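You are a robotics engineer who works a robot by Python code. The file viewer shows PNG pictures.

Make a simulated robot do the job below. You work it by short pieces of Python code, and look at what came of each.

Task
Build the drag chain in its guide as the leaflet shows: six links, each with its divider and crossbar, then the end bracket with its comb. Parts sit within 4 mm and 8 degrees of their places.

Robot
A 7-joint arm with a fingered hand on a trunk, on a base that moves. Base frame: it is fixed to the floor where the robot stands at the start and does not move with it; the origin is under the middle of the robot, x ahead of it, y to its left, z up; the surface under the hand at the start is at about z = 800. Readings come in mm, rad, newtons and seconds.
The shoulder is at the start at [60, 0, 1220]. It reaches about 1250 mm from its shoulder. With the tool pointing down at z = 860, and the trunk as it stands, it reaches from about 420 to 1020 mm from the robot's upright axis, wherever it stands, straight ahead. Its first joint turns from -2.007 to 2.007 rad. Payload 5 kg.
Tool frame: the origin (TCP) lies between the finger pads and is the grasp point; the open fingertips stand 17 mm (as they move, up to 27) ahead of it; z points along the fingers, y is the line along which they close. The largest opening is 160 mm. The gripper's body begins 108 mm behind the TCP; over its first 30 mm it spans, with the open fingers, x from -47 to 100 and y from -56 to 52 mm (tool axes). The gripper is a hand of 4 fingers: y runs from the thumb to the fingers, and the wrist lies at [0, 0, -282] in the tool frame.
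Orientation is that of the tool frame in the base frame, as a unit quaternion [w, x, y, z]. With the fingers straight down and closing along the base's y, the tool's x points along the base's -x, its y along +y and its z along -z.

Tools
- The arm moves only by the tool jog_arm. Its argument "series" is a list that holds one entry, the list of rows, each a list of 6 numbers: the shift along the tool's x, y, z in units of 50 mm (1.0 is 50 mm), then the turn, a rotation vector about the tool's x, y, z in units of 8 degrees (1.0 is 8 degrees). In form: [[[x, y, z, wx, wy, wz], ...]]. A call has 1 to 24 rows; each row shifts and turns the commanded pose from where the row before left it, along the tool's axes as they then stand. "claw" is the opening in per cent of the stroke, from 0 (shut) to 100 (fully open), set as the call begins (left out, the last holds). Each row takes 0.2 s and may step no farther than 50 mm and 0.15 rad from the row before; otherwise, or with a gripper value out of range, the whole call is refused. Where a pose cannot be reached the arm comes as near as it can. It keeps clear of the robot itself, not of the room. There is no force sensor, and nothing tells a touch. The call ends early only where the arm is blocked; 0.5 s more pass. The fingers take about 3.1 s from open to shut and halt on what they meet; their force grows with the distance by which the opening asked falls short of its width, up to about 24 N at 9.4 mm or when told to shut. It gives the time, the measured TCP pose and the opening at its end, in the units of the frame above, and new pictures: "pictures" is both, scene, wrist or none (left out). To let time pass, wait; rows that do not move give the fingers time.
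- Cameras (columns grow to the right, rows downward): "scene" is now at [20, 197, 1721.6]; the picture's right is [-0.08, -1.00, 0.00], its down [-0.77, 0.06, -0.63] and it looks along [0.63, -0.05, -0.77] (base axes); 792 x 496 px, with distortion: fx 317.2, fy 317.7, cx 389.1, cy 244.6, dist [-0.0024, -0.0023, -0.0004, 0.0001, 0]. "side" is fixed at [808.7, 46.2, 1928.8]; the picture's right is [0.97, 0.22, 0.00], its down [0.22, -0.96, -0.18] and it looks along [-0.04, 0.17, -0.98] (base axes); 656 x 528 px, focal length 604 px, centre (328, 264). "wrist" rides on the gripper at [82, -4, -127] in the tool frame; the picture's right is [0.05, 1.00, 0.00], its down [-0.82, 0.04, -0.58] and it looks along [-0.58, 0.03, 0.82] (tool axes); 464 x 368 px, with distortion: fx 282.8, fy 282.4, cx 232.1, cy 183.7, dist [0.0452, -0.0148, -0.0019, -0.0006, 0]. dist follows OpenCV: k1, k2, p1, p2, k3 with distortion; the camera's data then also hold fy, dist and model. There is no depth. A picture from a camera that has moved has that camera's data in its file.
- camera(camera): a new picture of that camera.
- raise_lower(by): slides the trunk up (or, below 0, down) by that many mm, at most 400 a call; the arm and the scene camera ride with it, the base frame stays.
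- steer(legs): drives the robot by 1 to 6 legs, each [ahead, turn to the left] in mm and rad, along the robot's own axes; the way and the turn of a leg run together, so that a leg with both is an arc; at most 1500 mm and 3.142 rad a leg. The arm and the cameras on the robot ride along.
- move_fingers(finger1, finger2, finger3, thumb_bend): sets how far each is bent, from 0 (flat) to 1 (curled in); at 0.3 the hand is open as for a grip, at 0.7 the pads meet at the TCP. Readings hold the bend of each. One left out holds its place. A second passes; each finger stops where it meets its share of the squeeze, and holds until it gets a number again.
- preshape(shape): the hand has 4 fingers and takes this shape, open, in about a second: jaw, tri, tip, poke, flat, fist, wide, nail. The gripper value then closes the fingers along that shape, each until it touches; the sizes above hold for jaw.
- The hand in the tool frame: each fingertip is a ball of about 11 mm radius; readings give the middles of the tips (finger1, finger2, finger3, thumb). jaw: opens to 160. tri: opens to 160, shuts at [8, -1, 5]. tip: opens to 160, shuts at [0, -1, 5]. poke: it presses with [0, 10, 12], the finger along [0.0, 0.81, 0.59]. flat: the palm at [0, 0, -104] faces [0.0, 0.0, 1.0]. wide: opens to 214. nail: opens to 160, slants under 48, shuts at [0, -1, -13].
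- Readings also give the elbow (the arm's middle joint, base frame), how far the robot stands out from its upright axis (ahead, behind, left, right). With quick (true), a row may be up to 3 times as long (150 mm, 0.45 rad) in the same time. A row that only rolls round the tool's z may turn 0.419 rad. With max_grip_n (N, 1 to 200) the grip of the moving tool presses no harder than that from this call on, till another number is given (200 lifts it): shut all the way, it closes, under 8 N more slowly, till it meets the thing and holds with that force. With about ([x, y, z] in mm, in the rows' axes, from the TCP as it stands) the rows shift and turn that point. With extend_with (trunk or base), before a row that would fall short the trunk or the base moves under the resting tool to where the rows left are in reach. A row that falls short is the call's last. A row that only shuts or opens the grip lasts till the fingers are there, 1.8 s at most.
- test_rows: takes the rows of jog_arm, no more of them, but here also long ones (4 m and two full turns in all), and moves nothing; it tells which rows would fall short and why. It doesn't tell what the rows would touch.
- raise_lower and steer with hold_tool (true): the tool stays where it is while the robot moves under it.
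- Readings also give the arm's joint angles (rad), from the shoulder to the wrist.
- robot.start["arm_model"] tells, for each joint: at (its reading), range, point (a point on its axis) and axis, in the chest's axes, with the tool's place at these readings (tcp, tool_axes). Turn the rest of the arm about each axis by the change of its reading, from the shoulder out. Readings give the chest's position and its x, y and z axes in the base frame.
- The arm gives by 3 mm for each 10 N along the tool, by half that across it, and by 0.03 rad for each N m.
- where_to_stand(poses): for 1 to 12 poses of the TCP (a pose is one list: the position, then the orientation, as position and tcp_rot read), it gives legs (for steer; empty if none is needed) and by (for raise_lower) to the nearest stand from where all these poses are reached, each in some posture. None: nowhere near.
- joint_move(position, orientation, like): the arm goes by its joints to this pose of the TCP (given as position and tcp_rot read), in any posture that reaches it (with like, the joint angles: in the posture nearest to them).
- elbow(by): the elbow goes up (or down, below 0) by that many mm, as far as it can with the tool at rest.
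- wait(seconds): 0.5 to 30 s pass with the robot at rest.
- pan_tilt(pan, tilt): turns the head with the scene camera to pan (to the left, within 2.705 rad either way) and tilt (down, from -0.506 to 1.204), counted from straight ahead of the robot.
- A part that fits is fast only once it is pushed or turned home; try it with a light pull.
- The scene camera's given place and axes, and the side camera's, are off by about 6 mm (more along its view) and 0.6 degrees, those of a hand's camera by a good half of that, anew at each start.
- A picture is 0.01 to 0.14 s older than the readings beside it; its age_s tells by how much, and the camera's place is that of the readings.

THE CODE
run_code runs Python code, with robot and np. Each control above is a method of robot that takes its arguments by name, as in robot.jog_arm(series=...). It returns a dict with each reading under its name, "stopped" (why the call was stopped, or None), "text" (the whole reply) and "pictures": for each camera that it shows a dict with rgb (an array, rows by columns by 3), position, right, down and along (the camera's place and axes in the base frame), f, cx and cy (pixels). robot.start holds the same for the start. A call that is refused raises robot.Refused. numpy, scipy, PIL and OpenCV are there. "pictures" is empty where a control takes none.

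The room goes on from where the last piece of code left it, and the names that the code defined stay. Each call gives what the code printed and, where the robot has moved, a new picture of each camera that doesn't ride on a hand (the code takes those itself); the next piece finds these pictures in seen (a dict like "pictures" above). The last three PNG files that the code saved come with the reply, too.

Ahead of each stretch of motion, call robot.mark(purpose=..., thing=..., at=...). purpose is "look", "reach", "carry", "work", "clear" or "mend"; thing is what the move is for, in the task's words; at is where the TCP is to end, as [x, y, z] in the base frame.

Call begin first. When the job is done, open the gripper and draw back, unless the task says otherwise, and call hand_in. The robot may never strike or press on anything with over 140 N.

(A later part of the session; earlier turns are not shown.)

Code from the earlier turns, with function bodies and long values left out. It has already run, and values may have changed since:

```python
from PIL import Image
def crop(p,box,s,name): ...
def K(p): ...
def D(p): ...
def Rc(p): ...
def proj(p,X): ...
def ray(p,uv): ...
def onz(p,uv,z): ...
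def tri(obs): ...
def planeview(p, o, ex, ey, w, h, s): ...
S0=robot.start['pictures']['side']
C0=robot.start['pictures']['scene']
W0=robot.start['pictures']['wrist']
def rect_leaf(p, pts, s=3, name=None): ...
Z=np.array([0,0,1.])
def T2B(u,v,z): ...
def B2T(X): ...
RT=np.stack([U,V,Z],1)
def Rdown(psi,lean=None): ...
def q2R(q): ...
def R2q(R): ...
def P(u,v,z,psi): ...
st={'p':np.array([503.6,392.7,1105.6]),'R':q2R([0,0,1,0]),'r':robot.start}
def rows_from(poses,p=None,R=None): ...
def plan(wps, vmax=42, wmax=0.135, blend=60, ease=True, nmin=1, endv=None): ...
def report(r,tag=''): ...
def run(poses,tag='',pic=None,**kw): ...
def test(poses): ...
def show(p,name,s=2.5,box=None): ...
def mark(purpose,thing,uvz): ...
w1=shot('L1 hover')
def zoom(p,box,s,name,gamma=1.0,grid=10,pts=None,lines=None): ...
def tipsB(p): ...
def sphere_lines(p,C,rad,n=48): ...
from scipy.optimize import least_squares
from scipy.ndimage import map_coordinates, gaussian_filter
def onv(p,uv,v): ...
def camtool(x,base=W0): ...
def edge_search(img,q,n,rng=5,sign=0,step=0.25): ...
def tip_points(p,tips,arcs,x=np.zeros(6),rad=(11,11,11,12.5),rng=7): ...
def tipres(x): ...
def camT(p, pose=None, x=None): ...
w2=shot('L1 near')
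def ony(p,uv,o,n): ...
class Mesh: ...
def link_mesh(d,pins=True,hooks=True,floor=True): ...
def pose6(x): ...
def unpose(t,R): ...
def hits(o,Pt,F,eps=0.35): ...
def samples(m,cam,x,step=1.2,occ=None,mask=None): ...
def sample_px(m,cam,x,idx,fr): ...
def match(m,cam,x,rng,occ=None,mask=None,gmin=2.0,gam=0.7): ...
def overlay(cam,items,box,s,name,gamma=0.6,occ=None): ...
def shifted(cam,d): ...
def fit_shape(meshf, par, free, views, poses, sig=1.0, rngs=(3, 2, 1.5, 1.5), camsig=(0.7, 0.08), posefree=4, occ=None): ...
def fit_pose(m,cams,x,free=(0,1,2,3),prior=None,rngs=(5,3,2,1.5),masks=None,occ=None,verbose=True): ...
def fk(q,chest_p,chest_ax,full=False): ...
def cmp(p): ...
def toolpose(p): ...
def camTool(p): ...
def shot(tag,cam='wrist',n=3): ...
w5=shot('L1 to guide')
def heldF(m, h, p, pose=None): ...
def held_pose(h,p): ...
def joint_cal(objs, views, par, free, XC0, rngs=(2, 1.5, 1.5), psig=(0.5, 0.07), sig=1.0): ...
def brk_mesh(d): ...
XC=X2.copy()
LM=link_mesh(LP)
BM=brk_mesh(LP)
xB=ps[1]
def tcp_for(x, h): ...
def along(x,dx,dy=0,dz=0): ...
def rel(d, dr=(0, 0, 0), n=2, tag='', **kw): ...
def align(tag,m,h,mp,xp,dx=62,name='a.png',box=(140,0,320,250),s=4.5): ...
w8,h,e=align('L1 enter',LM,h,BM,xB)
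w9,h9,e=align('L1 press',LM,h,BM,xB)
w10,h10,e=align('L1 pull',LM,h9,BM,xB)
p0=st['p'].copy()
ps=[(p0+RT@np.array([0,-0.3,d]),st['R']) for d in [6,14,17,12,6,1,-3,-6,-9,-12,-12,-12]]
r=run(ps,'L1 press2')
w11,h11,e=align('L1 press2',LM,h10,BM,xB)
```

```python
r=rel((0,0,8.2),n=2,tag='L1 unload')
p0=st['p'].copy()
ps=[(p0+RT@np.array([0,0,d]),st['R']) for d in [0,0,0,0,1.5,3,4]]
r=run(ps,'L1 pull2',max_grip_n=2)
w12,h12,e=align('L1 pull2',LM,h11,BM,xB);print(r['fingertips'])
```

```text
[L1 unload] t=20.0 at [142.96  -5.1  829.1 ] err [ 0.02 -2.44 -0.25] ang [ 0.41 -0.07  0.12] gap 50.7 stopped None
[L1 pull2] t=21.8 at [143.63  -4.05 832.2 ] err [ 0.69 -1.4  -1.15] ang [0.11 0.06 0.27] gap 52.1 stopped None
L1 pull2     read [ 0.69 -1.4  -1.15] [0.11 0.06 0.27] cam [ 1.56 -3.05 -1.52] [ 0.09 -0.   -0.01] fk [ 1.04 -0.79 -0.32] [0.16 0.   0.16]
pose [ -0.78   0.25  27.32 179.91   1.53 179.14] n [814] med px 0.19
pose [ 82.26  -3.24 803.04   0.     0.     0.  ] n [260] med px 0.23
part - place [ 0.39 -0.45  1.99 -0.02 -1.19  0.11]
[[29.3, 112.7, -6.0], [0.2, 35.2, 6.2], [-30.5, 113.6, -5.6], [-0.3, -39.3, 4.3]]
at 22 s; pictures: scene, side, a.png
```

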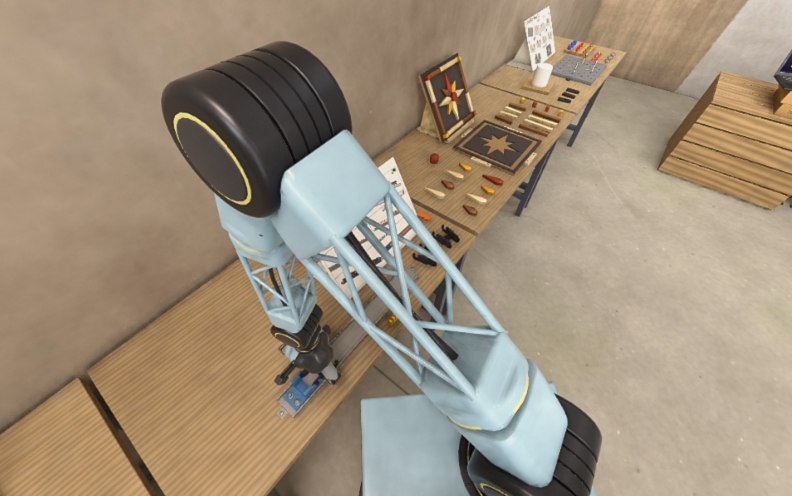

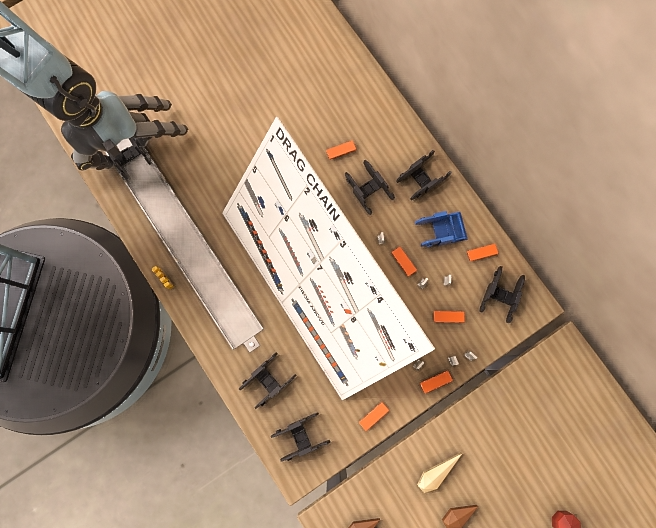

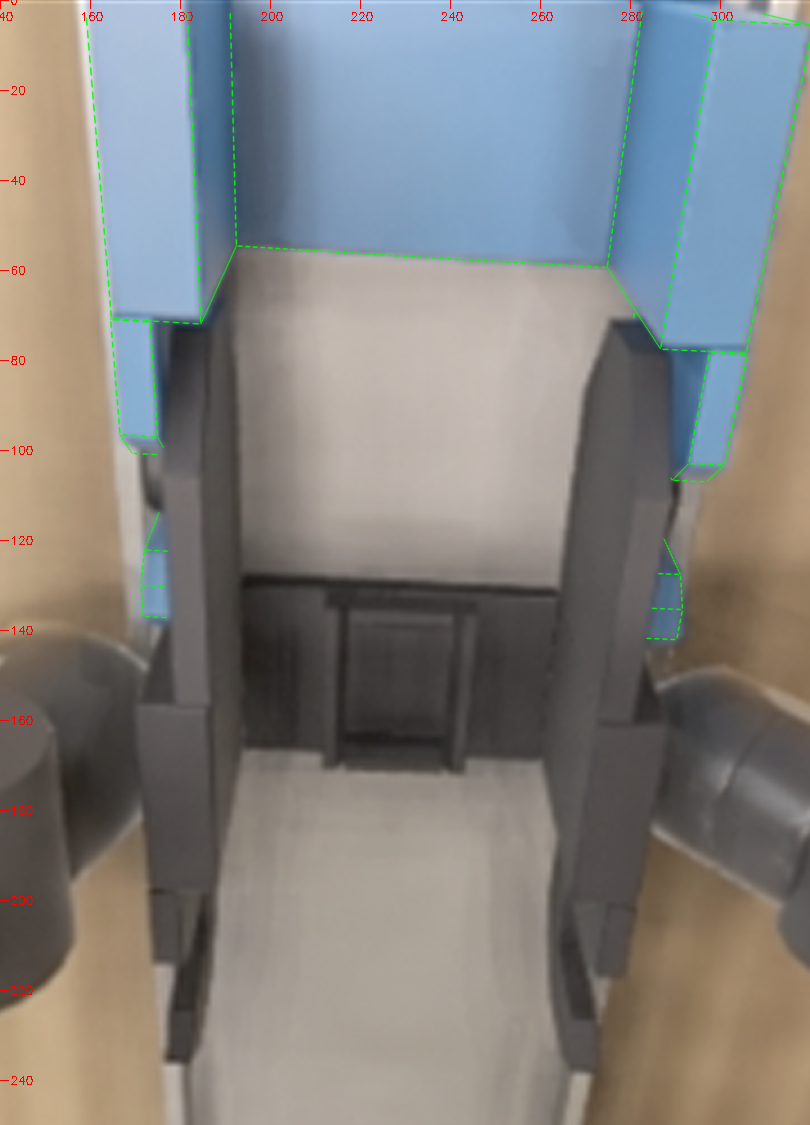

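```python
r=rel((0,0.4,-4.5),n=3,tag='L1 seat')
mark('clear','link 1',(143,-3,880))
p0=st['p'].copy()
r=run([(p0,st['R'])],'L1 open',claw=47,max_grip_n=200);print(r['fingertips'],r['bend'])
w13=shot('L1 open');c=camT(w13)
x1=fit_pose(LM,[c],along(xB,62),free=range(6));xb=fit_pose(BM,[c],xB,occ=(LM.F@pose6(x1)[1].T+x1[:3]));print('rel',x1-along(xb,62))
show(w13,'a.png')
print('leaflet corner',onz(camT(w5),[(276,290.8)],802),onz(camT(w1),[(137,267),(274.5,272.5)],802),onz(camT(w2),[(130,313.5),(290,315)],802))
print('top corner',tri([(camT(W0),(228,277.5)),({**S0,'position':B2T(S0['position']),'right':S0['right']@RT,'down':S0['down']@RT,'along':S0['along']@RT},(277,116.5))]))
print('legs',B2T(onz(C0,[(433,329),(445,315)],0)))
```

```text
[L1 seat] t=22.7 at [142.32  -2.95 828.9 ] err [-0.62 -0.69  0.05] ang [0.11 0.06 0.27] gap 51.9 stopped None
[L1 open] t=24.1 at [143.57  -3.56 828.1 ] err [ 0.63 -1.3  -0.75] ang [0.11 0.06 0.27] gap 73.8 stopped None
[[29.8, 124.3, -13.2], [1.0, 47.8, 4.9], [-29.6, 122.4, -14.1], [-0.4, -49.9, 4.2]] [0.01, 0.52, 0.02, 0.52]
pose [144.04  -3.3  803.11  -0.02  -0.11  -0.02] n [817] med px 0.20
pose [ 82.    -2.91 803.29   0.12   0.     0.  ] n [292] med px 0.22
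rel [ 0.04 -0.52 -0.18 -0.13 -0.11 -0.02]
leaflet corner [[347.81  89.97 802.  ]] [[347.57  88.62 802.  ]
 [351.01 278.35 802.  ]] [[348.35  88.43 802.  ]
 [350.93 278.47 802.  ]]
top corner (array([ 347.51,  239.  , 1064.97]), [1.550992656624057, 0.9278639584213849])
legs [[801.94 -49.02   0.  ]
 [920.25 -55.97   0.  ]]
at 24 s; pictures: scene, side, a.png
```

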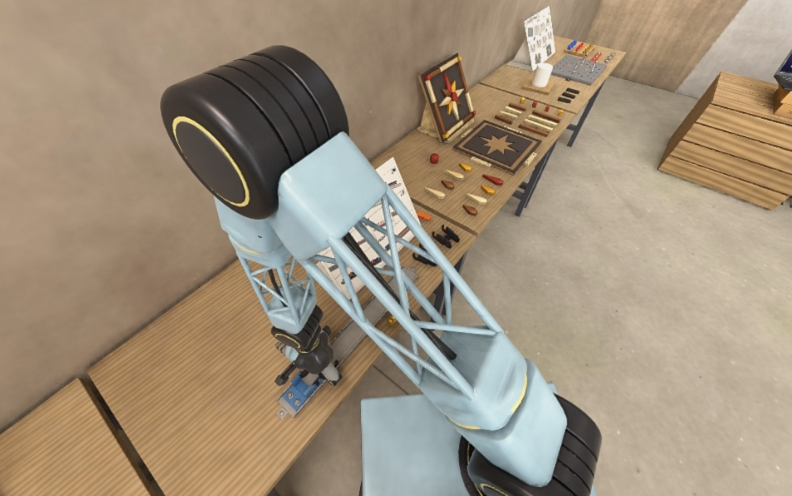

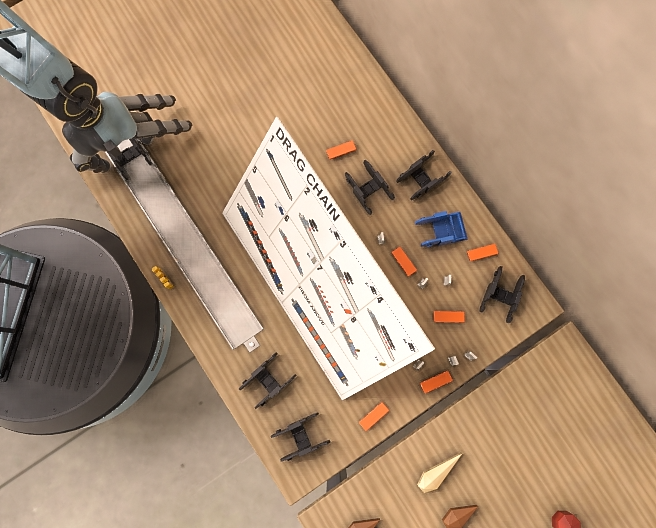

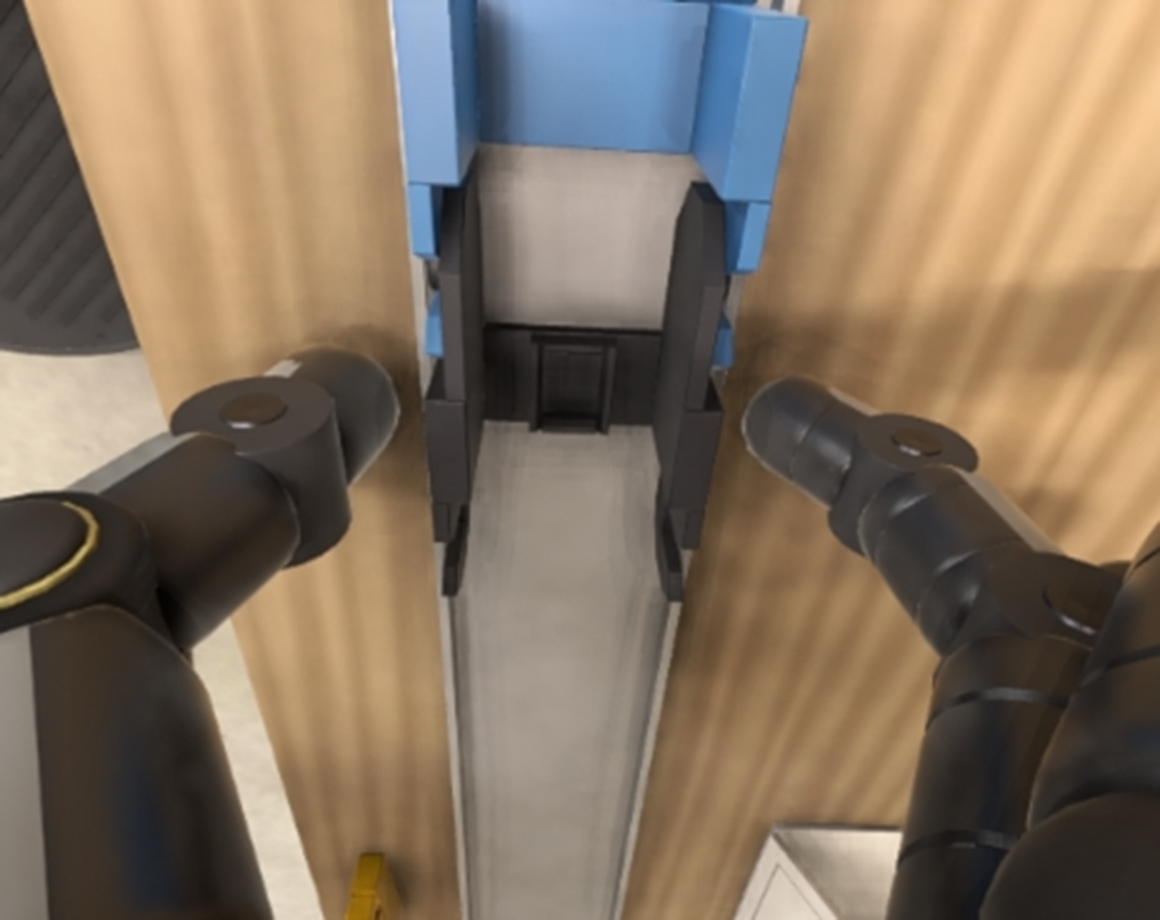

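```python
PL={1:along(xB,62,-0.5)}
def seg(a,b,r,n=6): return [np.r_[np.array(a)+(np.array(b)-np.array(a))*t,r] for t in np.linspace(0,1,n)]
def hand_spheres(gap=80,held=None):
    g=gap/2;S=[]
    S+=seg((0,0,-125),(0,0,-282),60,6)+seg((50,0,-170),(84,-4,-135),24,3)
    S+=seg((0,-g-12.5,4),(0,-g-38,-25),15,3)+seg((0,-g-38,-25),(0,-g-40,-65),20,3)+seg((0,-g-40,-65),(0,-45,-135),20,4)
    S+=seg((0,g+10.5,6),(0,g+42,-35),13,4)+seg((0,g+42,-35),(0,45,-108),15,4)
    for x in(-30,30): S+=seg((x,124,-14),(x,45,-108),14,7)+seg((x,92,5),(x,85,-50),13,4)
    if held: S+=[np.r_[x,y,12,22] for x in(-30,0,30) for y in(-12,12)]
    return np.array(S)
LEAF=dict(o=np.array([347.,88,800]),e1=np.array([1.,0,0]),e2=np.array([0,151,265.])/np.hypot(151,265),w=422,h=np.hypot(151,265))
def leaf_dist(X):
    d=X-LEAF['o'];a=np.clip(d@LEAF['e1'],0,LEAF['w']);b=np.clip(d@LEAF['e2'],0,LEAF['h'])
    return np.linalg.norm(d-a[:,None]*LEAF['e1']-b[:,None]*LEAF['e2'],axis=1)
def elbow_guess(wB):
    r=st['r'];C=np.array(r['chest axes']).T;ax=np.array(r['chest position'])+C@[59.9,0,0];d=wB-ax;L=np.linalg.norm(d);d/=L
    L=min(L,960);a=(501**2-463**2+L*L)/(2*L);hh=np.sqrt(max(501**2-a*a,0));up=Z-d*d[2];up/=np.linalg.norm(up);return ax+a*d+hh*up*0.85
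def clearance(poses,gap=80,held=None,start=True):
    S=hand_spheres(gap,held);best=[1e9,None,None];bf=1e9;seq=([(st['p'],st['R'])] if start else [])+list(poses)
    for i,(p,R) in enumerate(seq):
        for f in ([0.5,1] if i else [1]):
            q=p if f==1 else (p+seq[i-1][0])/2
            X=B2T(q+S[:,:3]@R.T);d=leaf_dist(X)-S[:,3];k=d.argmin()
            if d[k]<best[0]: best=[round(float(d[k]),1),i,S[k,:3].round(0).tolist()]
            w=q+R@[0,0,-282];e=elbow_guess(w);F=B2T(w+(e-w)*np.linspace(0,1,16)[:,None]);bf=min(bf,(leaf_dist(F)-58).min())
    return 'hand',best,'forearm',round(float(bf),1)
ps=plan([((143.5,-3,900),Rdown(180)),((385,10,1125),Rdown(228))],blend=50);print(len(ps),clearance(ps),test(ps))
mark('clear','link 1',(385,10,1125))
r=run(ps,'up');print(r['robot x, y, heading'],r['stands out'])
wa=shot('before drive');cmp(wa);show(wa,'a.png')
```

```text
11 ('hand', [113.6, 7, [-30.0, 124.0, -14.0]], 'forearm', 252.9) every row is in reach
fingertips at the last pose, as now bent (base frame): [[476.0, 328.0, 1138.0], [513.0, 254.0, 1118.0], [536.0, 333.0, 1138.0], [521.0, 157.0, 1120.0]]
[up] t=26.8 at [ 386.71    7.39 1126.7 ] err [ 1.71 -2.61  1.7 ] ang [-0.08 -0.08 -0.09] gap 74.4 stopped None
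[-1.4, -1.1, 0.003] [585.0, 310.0, 350.0, 350.0]
before drive read [ 1.71 -2.61  1.7 ] [-0.08 -0.08 -0.09] cam [ 2.49 -3.59  1.7 ] [ 0.08 -0.11 -0.03] fk [ 1.78 -3.49  2.4 ] [-0.06 -0.02  0.04]
at 27 s; pictures: scene, side, a.png
```

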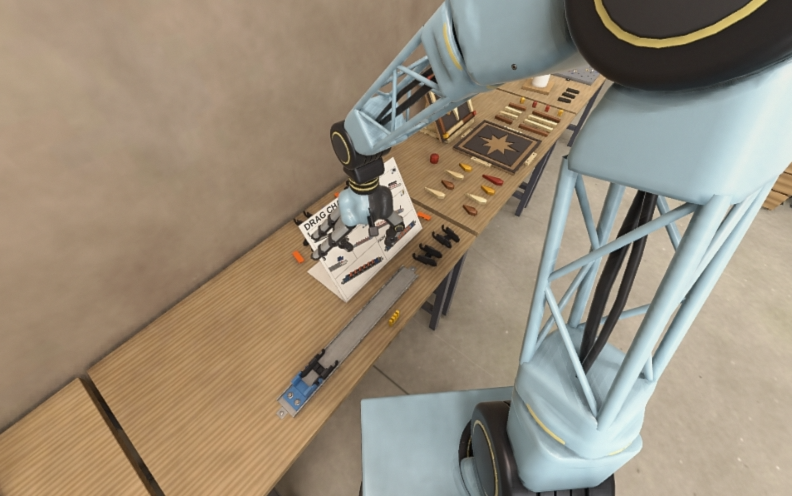

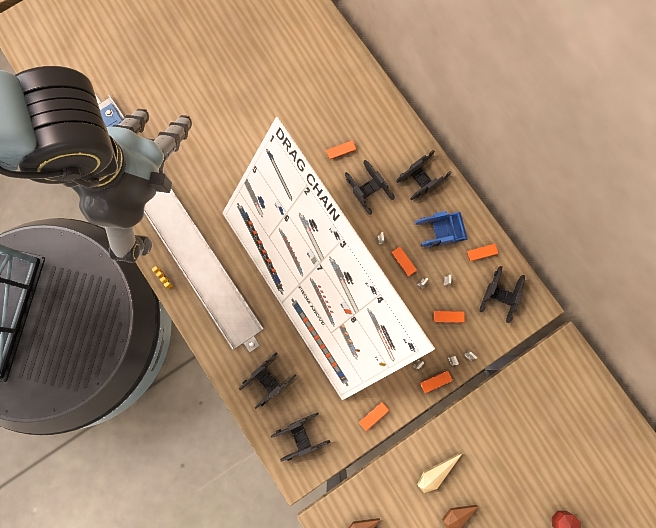

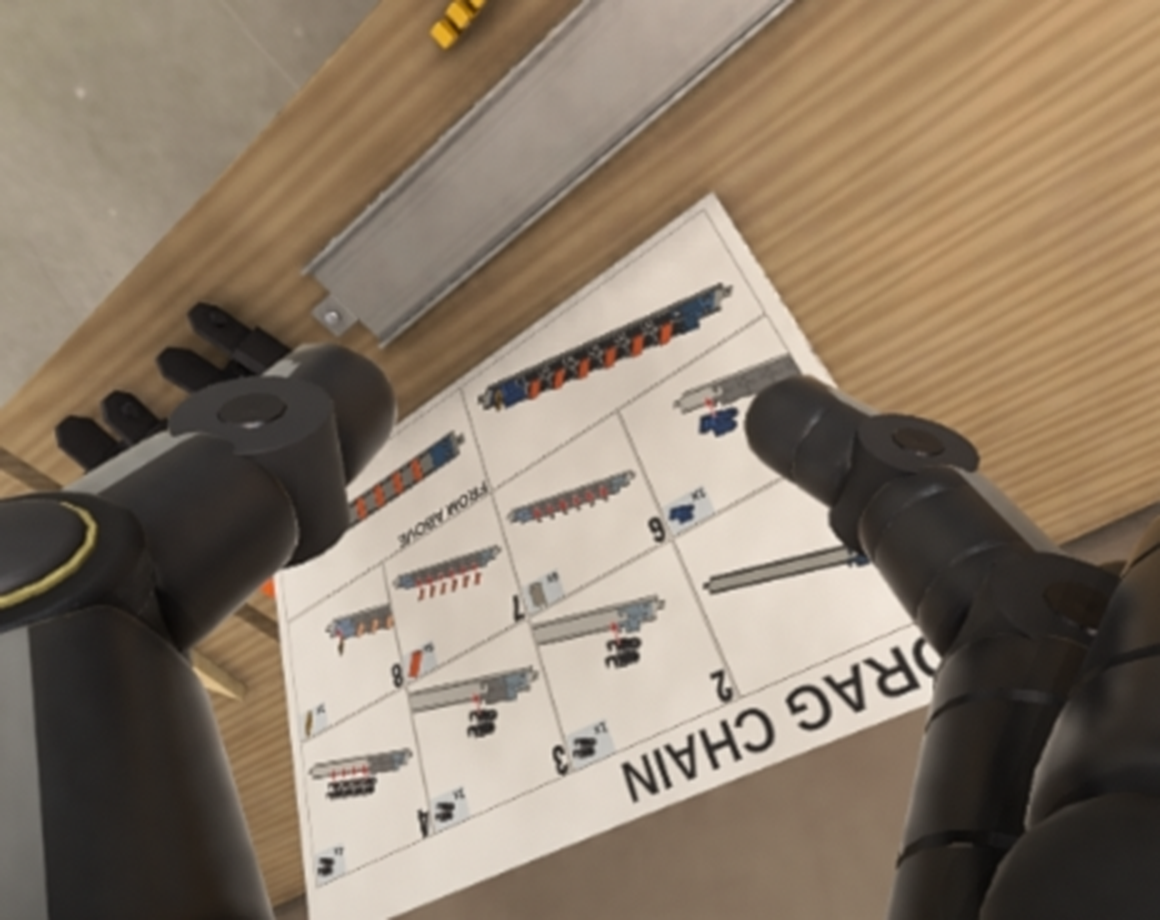

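```python
mark('reach','link 2',(455,95,1125))
r=robot.steer(legs=[[0,-0.650],[442,0],[0,1.42]])
print(r['text'])
st['r']=r
p=shot('after drive');t,R=toolpose(p);st['p'],st['R']=t,R;p['cp'],p['cR']=t.copy(),R.copy();cmp(p);print(B2T(t),B2T(r['chest position']));show(p,'a.png');wb=p
print(robot.test_rows(series=[[[0,0,0,0,0,0]]])['text']); print(t+np.array(r['fingertips'])@R.T)
```

```text
time: 35.1
position: [586.6, 240.3, 1127.9]
tcp_rot: [0.001, -0.415, 0.91, -0.002]
finger_gap: 74.4
shape: tip
bend: [0.01, 0.51, 0.02, 0.51]
fingertips: [[29.8, 124.3, -13.2], [0.1, 48.6, 5.8], [-30.3, 122.7, -14.2], [-0.4, -49.9, 4.2]]
joint angles: [0.01, 0.223, 0.483, 2.147, -0.15, 0.805, -1.086]
elbow: [497.2, -111.9, 1698.3]
trunk travel left (down, up): [-575.0, 415.0]
robot x, y, heading: [363.1, -267.9, 0.774]
stands out: [585.0, 310.0, 350.0, 350.0]
chest position: [359.7, -267.1, 1219.3]
chest axes: [[0.7145, 0.6996, -0.0001], [-0.6996, 0.7145, -0.0001], [0.0, 0.0001, 1.0]]
head pan, tilt: [-0.082, 0.883]
after drive  read [-0.42  1.07  0.75] [ 0.    0.06 -0.01] cam [ 1.07 -1.08  0.19] [ 0.05 -0.05 -0.08] fk [-0.65  0.01 -0.93] [-0.05 -0.01  0.09]
[ 413.83   79.71 1127.15] [ 595.47 -444.38 1219.3 ]
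every row is in reach
fingertips at the last pose, as now bent (base frame): [[473.0, 298.0, 1141.0], [550.0, 271.0, 1121.0], [513.0, 343.0, 1141.0], [624.0, 207.0, 1123.0]]
[[ 472.72  298.26 1139.67]
 [ 549.44  270.99 1121.09]
 [ 513.33  342.6  1140.68]
 [ 624.14  206.81 1123.23]]
at 35 s; pictures: scene, side, a.png
```

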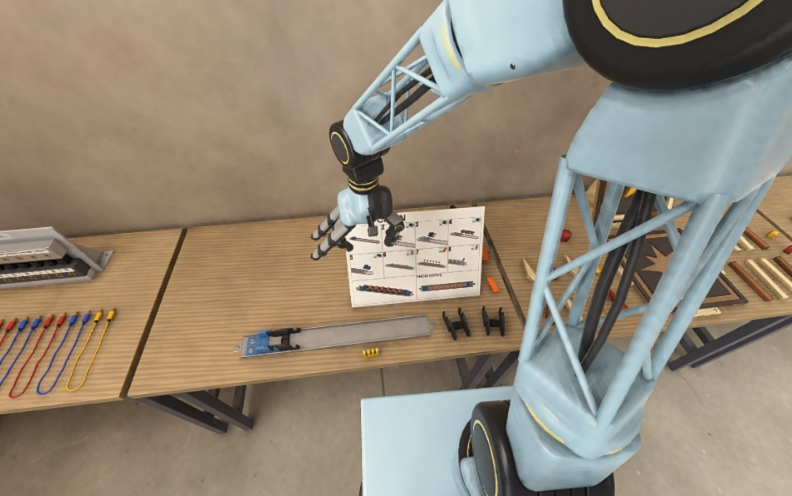

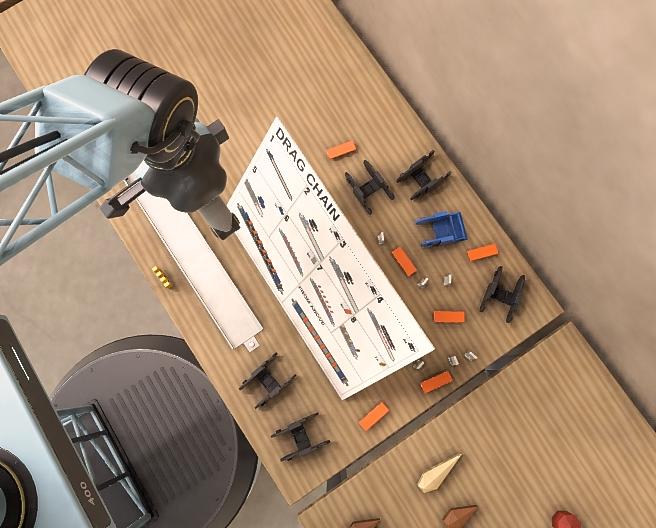

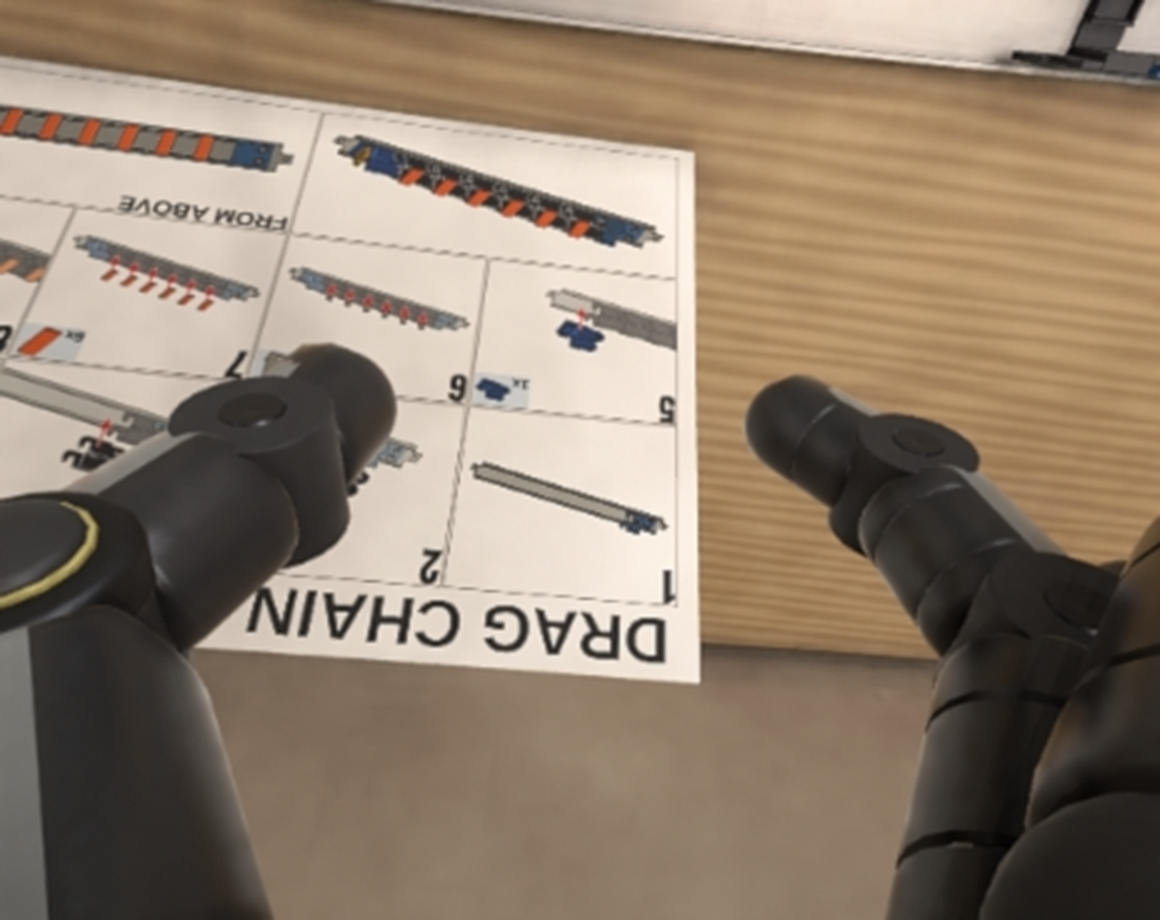

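```python
def toT(p):
    o=dict(p);o.pop('img',None);o['position']=B2T(p['position']);o['right'],o['down'],o['along']=Rc(p)@RT;return o
e2=LEAF['e2'];o=LEAF['o']+e2*LEAF['h']
ia=planeview(camT(wa),o-np.array([5,0,0]),[1,0,0],-e2,430,310,2.4);ib=planeview(camT(wb),o-np.array([5,0,0]),[1,0,0],-e2,430,310,2.4)
Image.fromarray(np.vstack([ia,ib])).save('a.png')
C1=shot('scene after drive','scene',5)
c0,c1=toT(C0),toT(C1)
def hp(a): g=a.astype(np.float32).mean(2);return gaussian_filter(g,2)-gaussian_filter(g,14)
for v in range(500,660,15):
    a=planeview(c0,[-150,v,1250],[1,0,0],[0,0,-1],330,380,0.5);b=planeview(c1,[-150,v,1250],[1,0,0],[0,0,-1],330,380,0.5)
    print(v,round(float(np.corrcoef(hp(a)[15:-15,15:-15].ravel(),hp(b)[15:-15,15:-15].ravel())[0,1]),3),end='; ')
Image.fromarray(np.hstack([a,b])).save('b.png')
print('table back edge',onz(camT(wb),[(282,257.5),(372,263)],800))
```

```text
500 0.694; 515 0.831; 530 0.864; 545 0.751; 560 0.572; 575 0.4; 590 0.288; 605 0.239; 620 0.204; 635 0.19; 650 0.195; table back edge [[249.97 518.55 800.  ]
 [ 33.27 514.67 800.  ]]
at 35 s; pictures: a.png, b.png
```

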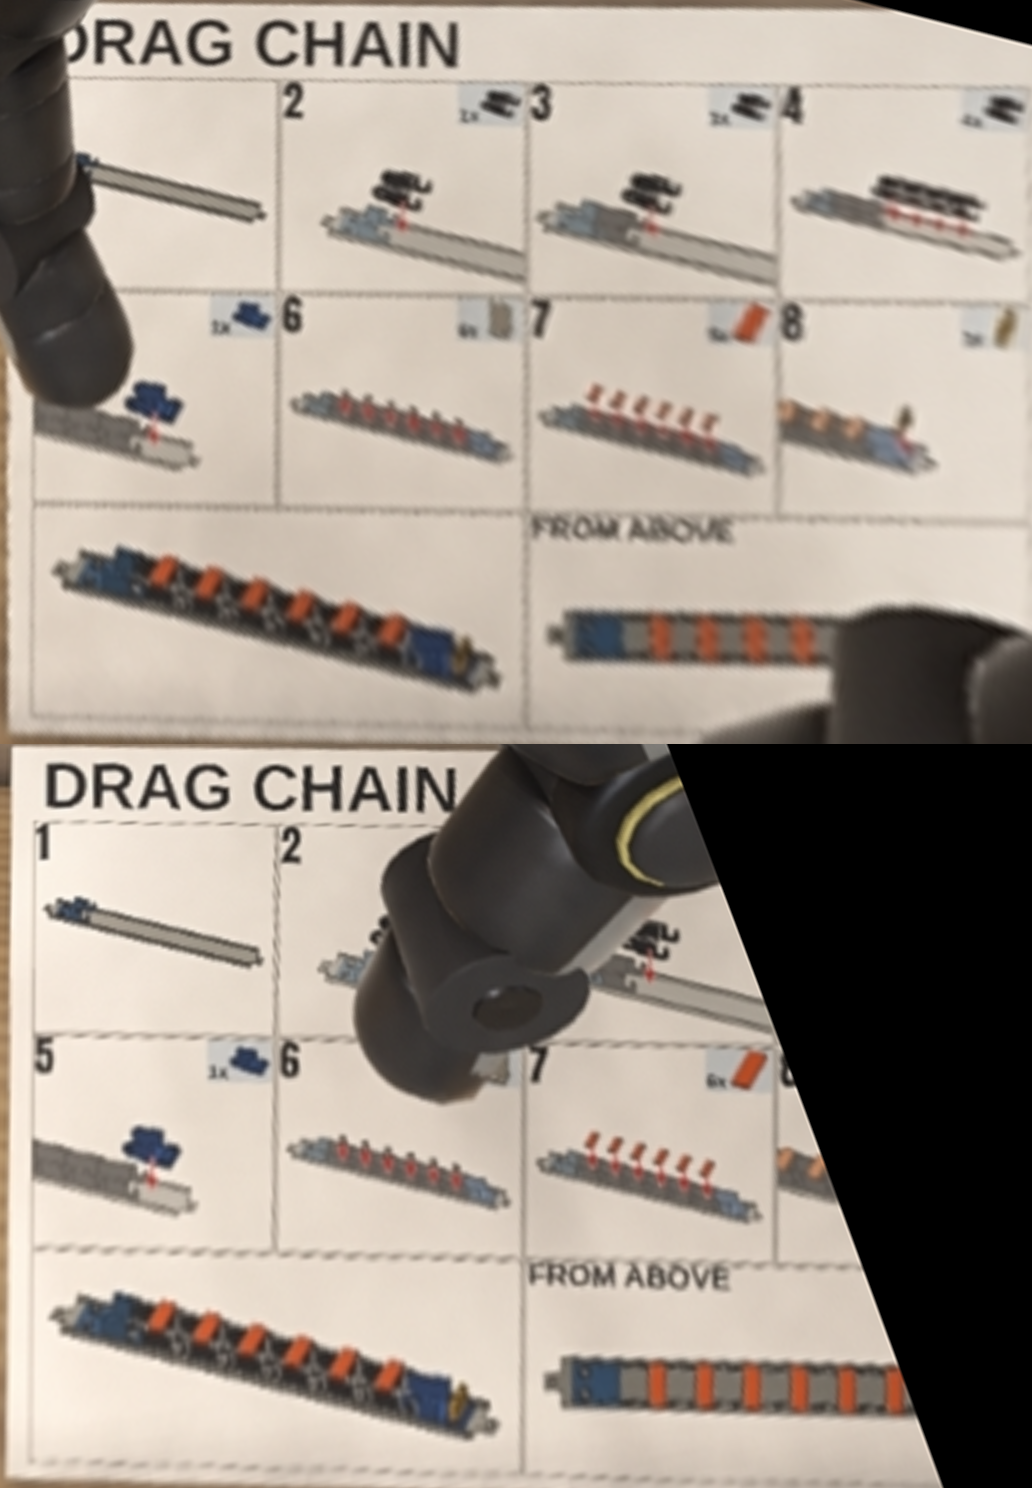

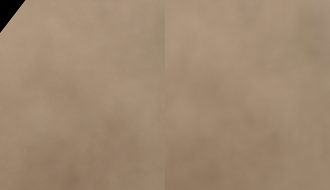

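```python
WALL=525
S0T=toT(S0)
ca,cb_,cW=camT(wa),camT(wb),camT(W0)
zoom(ca,(110,95,170,150),10,None)
tl,e=tri([(cb_,(279.7,273.2)),(cW,(228,277.5))]);print('TL',tl,e)
bl=onz(ca,[(284.5,77.3)],802)[0];bl2=onz(cb_,[(277.5,60.5)],802)[0];print('BL',bl,bl2)
scr=onz(ca,[(133.5,127)],805)[0];print('screw',scr, onz(ca,[(121.5,108.5),(153.5,138.5)],810))
SP=[(np.array([347.8,88.8,802]),(223,213.5),1),(scr,(251,344),1),(tl,(277,116.5),0.4)]
SO=[(LM,np.array([104.92,201.92,799.7,-3.1,0,0]))]
def side_cal(d0=np.zeros(6),rngs=(4,2,1.5)):
    d=d0.copy()
    for rng in rngs:
        c=shifted(S0T,d);M=[match(m,c,x,rng) for m,x in SO] if rng else []
        def res(d):
            c=shifted(S0T,d);r=[d[:3]/[6,6,12],d[3:]/0.6]
            for X,uv,w in SP: r.append((proj(c,X)[0]-uv)*w/0.6)
            for (m,x),(idx,fr,e,n,w) in zip(SO,M): r.append(((sample_px(m,c,x,idx,fr)-e)*n).sum(1)*np.sqrt(w)/0.5*0.15)
            return np.concatenate(r)
        f=least_squares(res,d,loss='soft_l1');d=f.x
    return d
SP+=[(np.array([81.4+12,-2.8,806.]),(115.5,135),1)]
dS=side_cal(rngs=(0,2,1.5));SC=shifted(S0T,dS);print(dS,[ (proj(SC,X)[0]-uv) for X,uv,w in SP])
guess={'L1':(207,83,0),'L2':(268,381,95),'L3':(300.5,438,85),'L4':(370,186,0),'L5':(423,176,90),'L6':(503,295,-55)}
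PARTS={}
for k,(a,b,y) in guess.items():
    q=onz(SC,[(a,b)],815)[0];print(k,end=' ');PARTS[k]=fit_pose(LM,[SC],[q[0],q[1],799.8,y,0,0],free=(0,1,3),rngs=(4,3,2,1.5,1.2))
overlay(SC,[(LM,PARTS[k],(0,255,0)) for k in('L4','L5','L6')],(335,140,535,330),6,'a.png',0.6)
overlay(SC,[(LM,PARTS[k],(0,255,0)) for k in('L2','L3')],(230,340,340,470),7,'b.png',0.6);
```

```text
TL [ 347.09  236.81 1065.8 ] [0.16923442773288958, 0.19029693541584788]
BL [346.3   88.55 802.  ] [344.24  87.39 802.  ]
screw [587.56  -2.32 805.  ] [[574.86 -35.09 810.  ]
 [574.68  31.72 810.  ]]
[ 0.33 -0.17  4.09 -0.22 -0.11 -0.19] [array([0.71, 0.16]), array([-0.03, -0.06]), array([-1.24, -0.18]), array([-0.41, -0.43])]
L1 pose [104.19 202.01 799.8   -2.89   0.     0.  ] n [954] med px 0.15
L2 pose [660.54 -13.54 799.8   97.66   0.     0.  ] n [835] med px 0.14
L3 pose [776.41 -18.57 799.8   79.43   0.     0.  ] n [815] med px 0.12
L4 pose [462.12 347.46 799.8   -0.3    0.     0.  ] n [901] med px 0.14
L5 pose [503.3  446.7  799.8   92.41   0.     0.  ] n [876] med px 0.15
L6 pose [772.49 437.06 799.8  -56.58   0.     0.  ] n [856] med px 0.16
at 35 s; pictures: a.png, b.png
```

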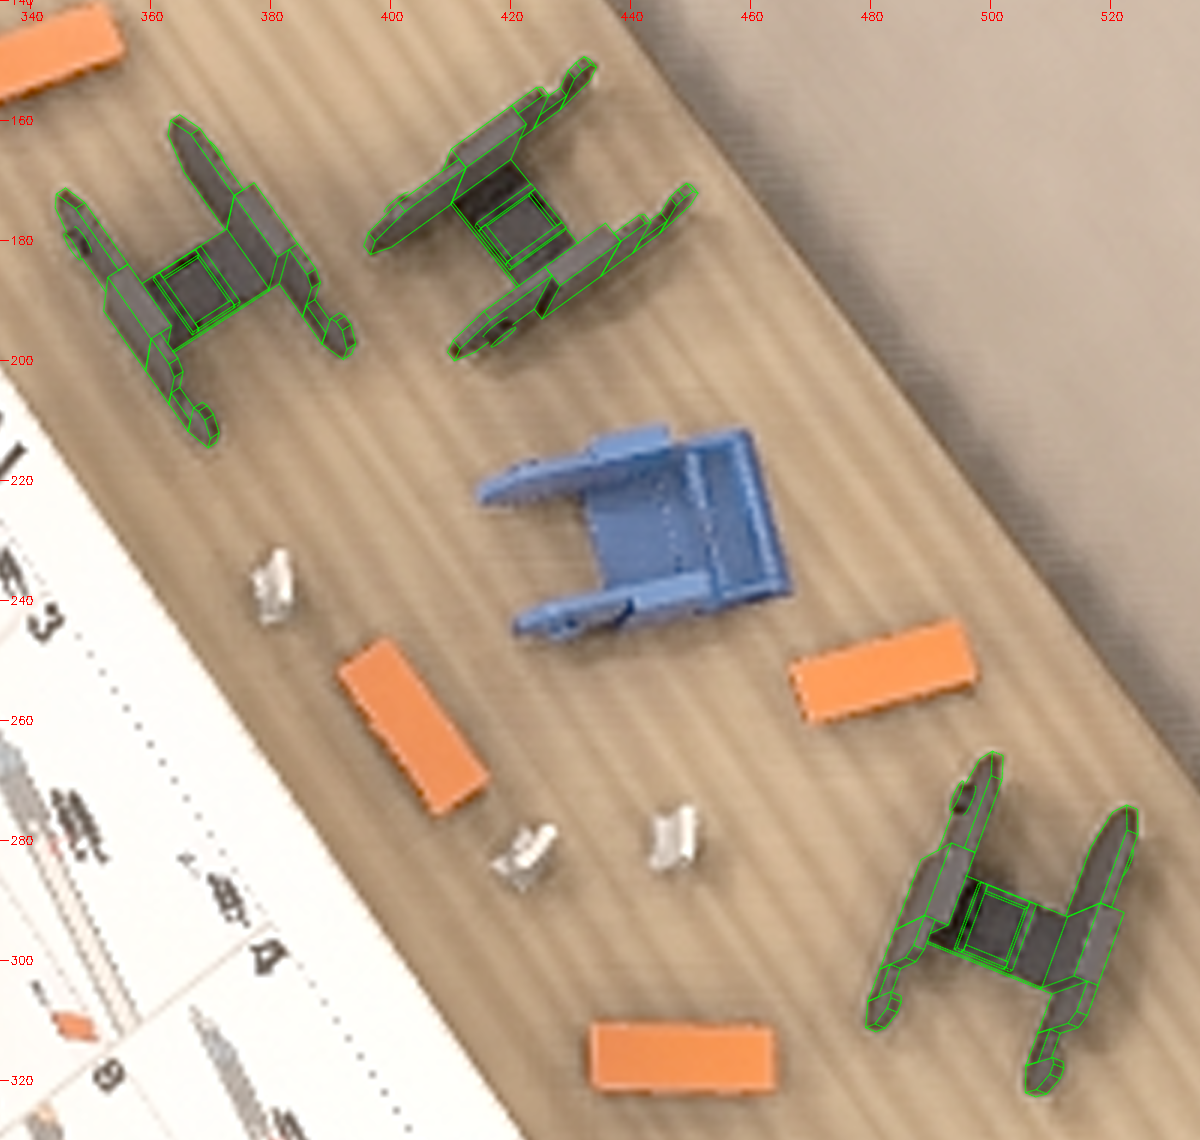

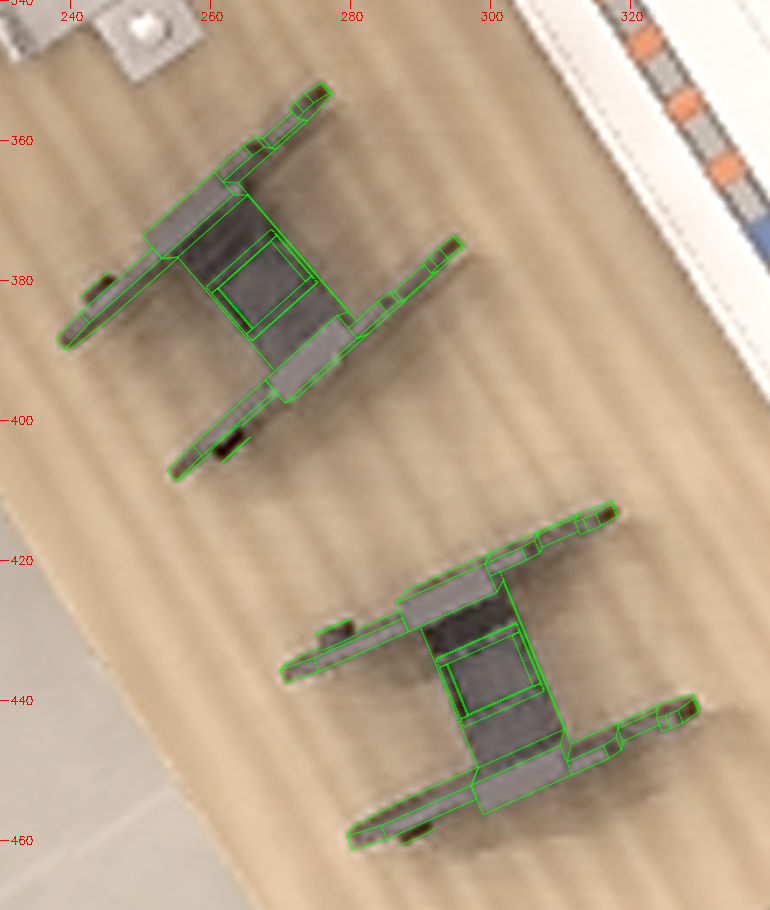

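```python
def onx(p,uv,x):
    d=ray(p,uv);t=(x-p['position'][0])/d[:,0];return p['position']+d*t[:,None]
c=camtool(XC)
def two(a): return np.array(a)/2.5
print('gap74 thumb joint',onx(c,two([(252,408),(172,420),(332,410),(255,380),(262,455)]),13.5),'thumb j2',onx(c,two([(10,545),(95,525)]),17))
print('gap74 finger joint',onx(c,two([(917,440),(860,435),(978,458)]),11),'j2',onx(c,two([(1075,600)]),12))
print('gap50 thumb joint',onx(c,two([(308,411),(232,420),(385,415)]),13.5),'j2',onx(c,two([(55,535)]),17))
print('gap50 finger joint',onx(c,two([(860,433),(808,430),(918,445)]),11),'j2',onx(c,two([(1030,590)]),12))
print('gap100 thumb joint',onx(c,two([(186,406)]),13.5),'finger',onx(c,two([(970,448)]),11))
zoom(wb,(0,110,464,330),3,'a.png',0.55,20);
```

```text
gap74 thumb joint [[ 13.5  -54.05 -19.56]
 [ 13.5  -64.85 -24.47]
 [ 13.5  -40.98 -18.88]
 [ 13.5  -56.99 -10.07]
 [ 13.5  -47.63 -33.  ]] thumb j2 [[ 17.   -67.   -58.64]
 [ 17.   -59.56 -54.49]]
gap74 finger joint [[ 11.    63.32 -15.61]
 [ 11.    53.17 -14.77]
 [ 11.    72.11 -20.66]] j2 [[ 12.    68.36 -55.72]]
gap50 thumb joint [[ 13.5  -44.78 -19.6 ]
 [ 13.5  -55.77 -23.57]
 [ 13.5  -31.86 -19.63]] j2 [[ 17.   -63.09 -56.6 ]]
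gap50 finger joint [[ 11.    53.4  -14.08]
 [ 11.    43.85 -13.86]
 [ 11.    62.84 -17.28]] j2 [[ 12.    63.12 -54.19]]
gap100 thumb joint [[ 13.5  -64.62 -20.  ]] finger [[ 11.    72.13 -17.51]]
at 35 s; pictures: a.png
```

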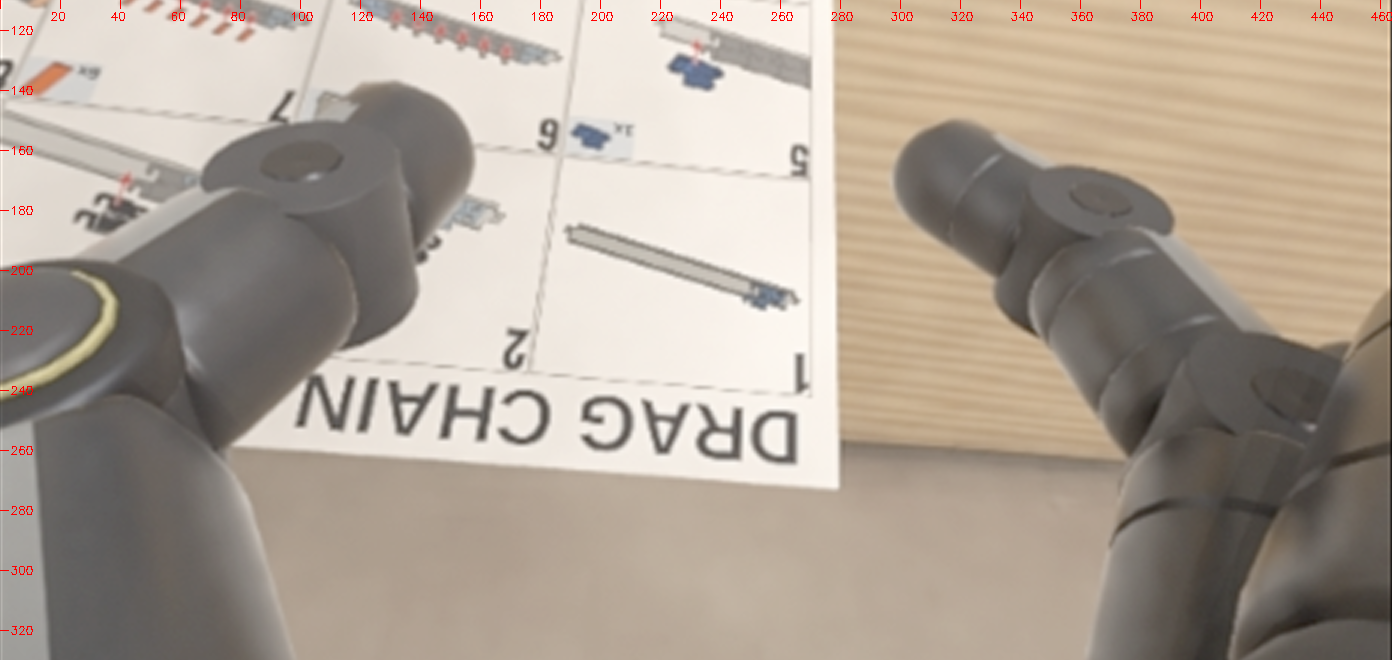

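```python
def hand_spheres(gap=80,held=None,shut=False):
    g=gap/2;S=[]
    S+=seg((0,0,-150),(0,0,-282),56,6)+seg((50,0,-170),(84,-4,-135),22,3)
    tj=(0,-(0.4*gap+24.5),-20);t2=(0,-(0.17*gap+55),-58);fj=(0,0.38*gap+35,-15);f2=(0,0.2*gap+53,-55)
    S+=seg((0,-g-12.5,4),tj,13,4)+seg(tj,t2,15,4)+seg(t2,(0,-40,-135),18,5)
    S+=seg((0,g+10.5,6),fj,11,4)+seg(fj,f2,12,4)+seg(f2,(0,45,-108),14,4)
    for x in(-30,30):
        S+=seg((x,124,-14),(x,45,-108),11.5,12)
        if shut: S+=seg((x,92,5),(x,80,-55),11.5,6)
    if held: S+=[np.r_[x,y,14,17] for x in(-32,0,32) for y in(-14,14)]
    return np.array(S)
OBS={}   # name -> (pose, half sizes, height)
for k in('L2','L3','L4','L5','L6'): OBS[k]=(PARTS[k],(47,28),36)
def px2(a,b,z): return onz(SC,[(a,b)],z)[0]
def mid(p,q,z): 
    a,b=px2(*p,z),px2(*q,z);d=b-a;return np.r_[(a+b)[:2]/2,799.8,np.degrees(np.arctan2(d[1],d[0])),0,0]
OBS['E']=(mid((417.5,233.5),(463.5,225.5),815),(45,28),36)
DIV0={'D1':(380.5,237.5),'D2':(422.5,282.5),'D3':(447.5,279.5),'D4':(418.7,364.3),'D5':(453,360.3),'D6':(470.5,356)}
for k,q in DIV0.items(): OBS[k]=(np.r_[px2(*q,815)[:2],799.8,0,0,0],(11,11),32)
BAR0={'B1':((327.5,154),(354.5,145.3)),'B2':((395.5,249.3),(412,272.5)),'B3':((468.3,255.5),(496,248)),'B4':((433.7,316),(464,316.5)),'B5':((422.5,388),(450.5,376)),'B6':((362,426),(385.5,406.5))}
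for k,q in BAR0.items(): OBS[k]=(mid(*q,807),(28,11),8)
for k,v in OBS.items(): print(k,v[0][[0,1,3]])
def box_dist(X,ob):
    t,R=pose6(ob[0]);q=(X-t)@R;q[:,2]-=ob[2]/2;d=np.abs(q)-np.r_[ob[1],ob[2]/2]
    return np.linalg.norm(np.maximum(d,0),axis=1)+np.minimum(d.max(1),0)
def clearance(poses,gap=80,held=None,skip=(),shut=False,start=True):
    S=hand_spheres(gap,held,shut or bool(held));seq=([(st['p'],st['R'])] if start else [])+list(poses);out={}
    def upd(k,d,i):
        j=d.argmin()
        if k not in out or d[j]<out[k][0]: out[k]=(round(float(d[j]),1),i,S[j,:3].round(0).tolist() if len(d)==len(S) else None)
    for i,(p,R) in enumerate(seq):
        for f in ([0.33,0.67,1] if i else [1]):
            q=p if f==1 else p*f+seq[i-1][0]*(1-f)
            X=B2T(q+S[:,:3]@R.T);upd('leaflet',leaf_dist(X)-S[:,3],i);upd('wall',WALL-X[:,1]-S[:,3],i);upd('table',X[:,2]-S[:,3]-800,i)
            w=q+R@[0,0,-282];e=elbow_guess(w);F=B2T(w+(e-w)*np.linspace(0,1,16)[:,None]);upd('forearm',leaf_dist(F)-58,i)
            for k,ob in OBS.items():
                if k not in skip: upd(k,box_dist(X,ob)-S[:,3],i)
    return {k:v for k,v in out.items() if v[0]<25 or k in('leaflet','forearm')}
x=PARTS['L5']
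ps=plan([((470,390,1115),Rdown(272)),((x[0],x[1],960),Rdown(x[3]+180)),((x[0],x[1],872),Rdown(x[3]+180))],blend=90)
print(len(ps),clearance(ps,skip=['L5']),test(ps))
print(clearance([(T2B(x[0],x[1],831),Rdown(x[3]+180))],gap=75,skip=['L5'],shut=True,start=False))
```

```text
L2 [660.54 -13.54  97.66]
L3 [776.41 -18.57  79.43]
L4 [462.12 347.46  -0.3 ]
L5 [503.3  446.7   92.41]
L6 [772.49 437.06 -56.58]
E [608.59 413.5   66.03]
D1 [557.59 310.2    0.  ]
D2 [672.14 326.05   0.  ]
D3 [693.69 368.09   0.  ]
D4 [791.03 232.55   0.  ]
D5 [820.21 288.7    0.  ]
D6 [831.82 319.81   0.  ]
B1 [368.76 348.36  74.63]
B2 [618.29 322.33   0.12]
B3 [687.26 455.92  71.23]
B4 [751.07 331.46  55.04]
B5 [835.86 242.04  78.56]
B6 [821.72 112.16  94.61]
15 {'leaflet': (38.8, 5, [0.0, 50.0, 6.0]), 'wall': (22.3, 15, [0.0, 0.0, -150.0]), 'forearm': (126.8, 15, None)} every row is in reach
fingertips at the last pose, as now bent (base frame): [[789.0, 504.0, 886.0], [866.0, 477.0, 866.0], [829.0, 549.0, 886.0], [940.0, 413.0, 868.0]]
{'leaflet': (134.7, 0, [84.0, -4.0, -135.0]), 'wall': (22.3, 0, [0.0, 0.0, -150.0]), 'table': (14.0, 0, [0.0, -50.0, 4.0]), 'forearm': (97.4, 0, None), 'E': (21.2, 0, [0.0, -54.0, -20.0])}
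at 35 s; pictures: scene, side
```

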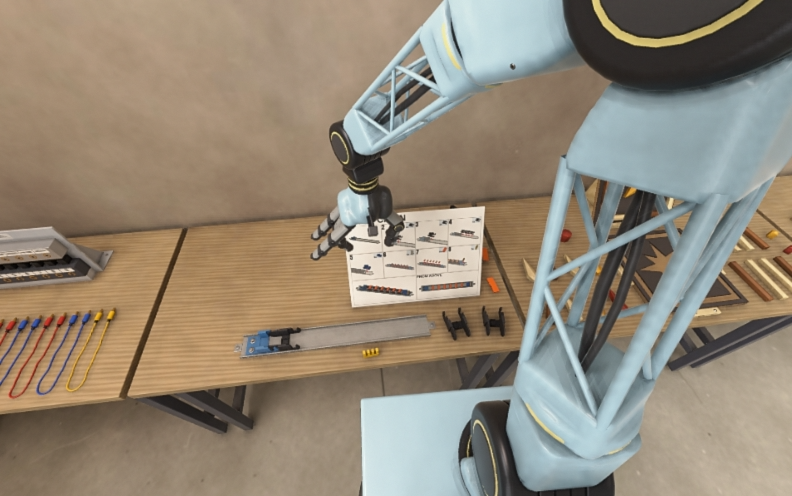

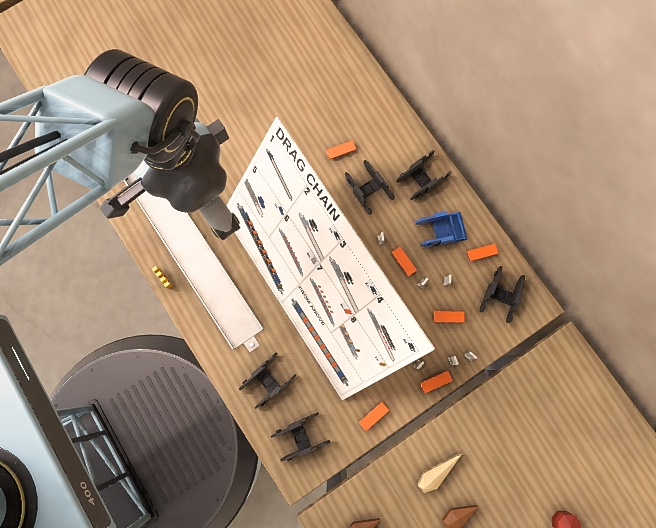

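```python
mark('reach','link 2',(x[0],x[1],831))
r=run(ps,'L5 hover');print(r['joint angles'],B2T(r['elbow']))
w=shot('L5 hover');cmp(w);c=camT(w)
xf=fit_pose(LM,[c],x);print('vs side',xf-x); fit_pose(LM,[c],xf,free=range(6))
overlay(c,[(LM,xf,(0,255,0))],(0,0,464,368),2.6,'a.png',0.8);wL5=w
```

```text
[L5 hover] t=38.5 at [502.31 447.5  870.9 ] err [-1.   0.8 -1.1] ang [ 0.02 -0.26 -0.17] gap 74.4 stopped None
[0.005, 1.098, 0.305, 1.203, -0.356, 0.894, -1.285] [ 607.38   78.19 1409.3 ]
L5 hover     read [-1.   0.8 -1.1] [ 0.02 -0.26 -0.17] cam [0.29 0.71 0.07] [-0.01 -0.24 -0.4 ] fk [-1.49  0.42 -1.78] [-0.09 -0.26 -0.22]
pose [502.88 446.2  799.54  92.16   0.     0.  ] n [878] med px 0.18
vs side [-0.42 -0.5  -0.26 -0.25  0.    0.  ]
pose [503.02 446.29 799.47  92.16  -0.24  -0.34] n [877] med px 0.17
at 39 s; pictures: scene, side, a.png
```

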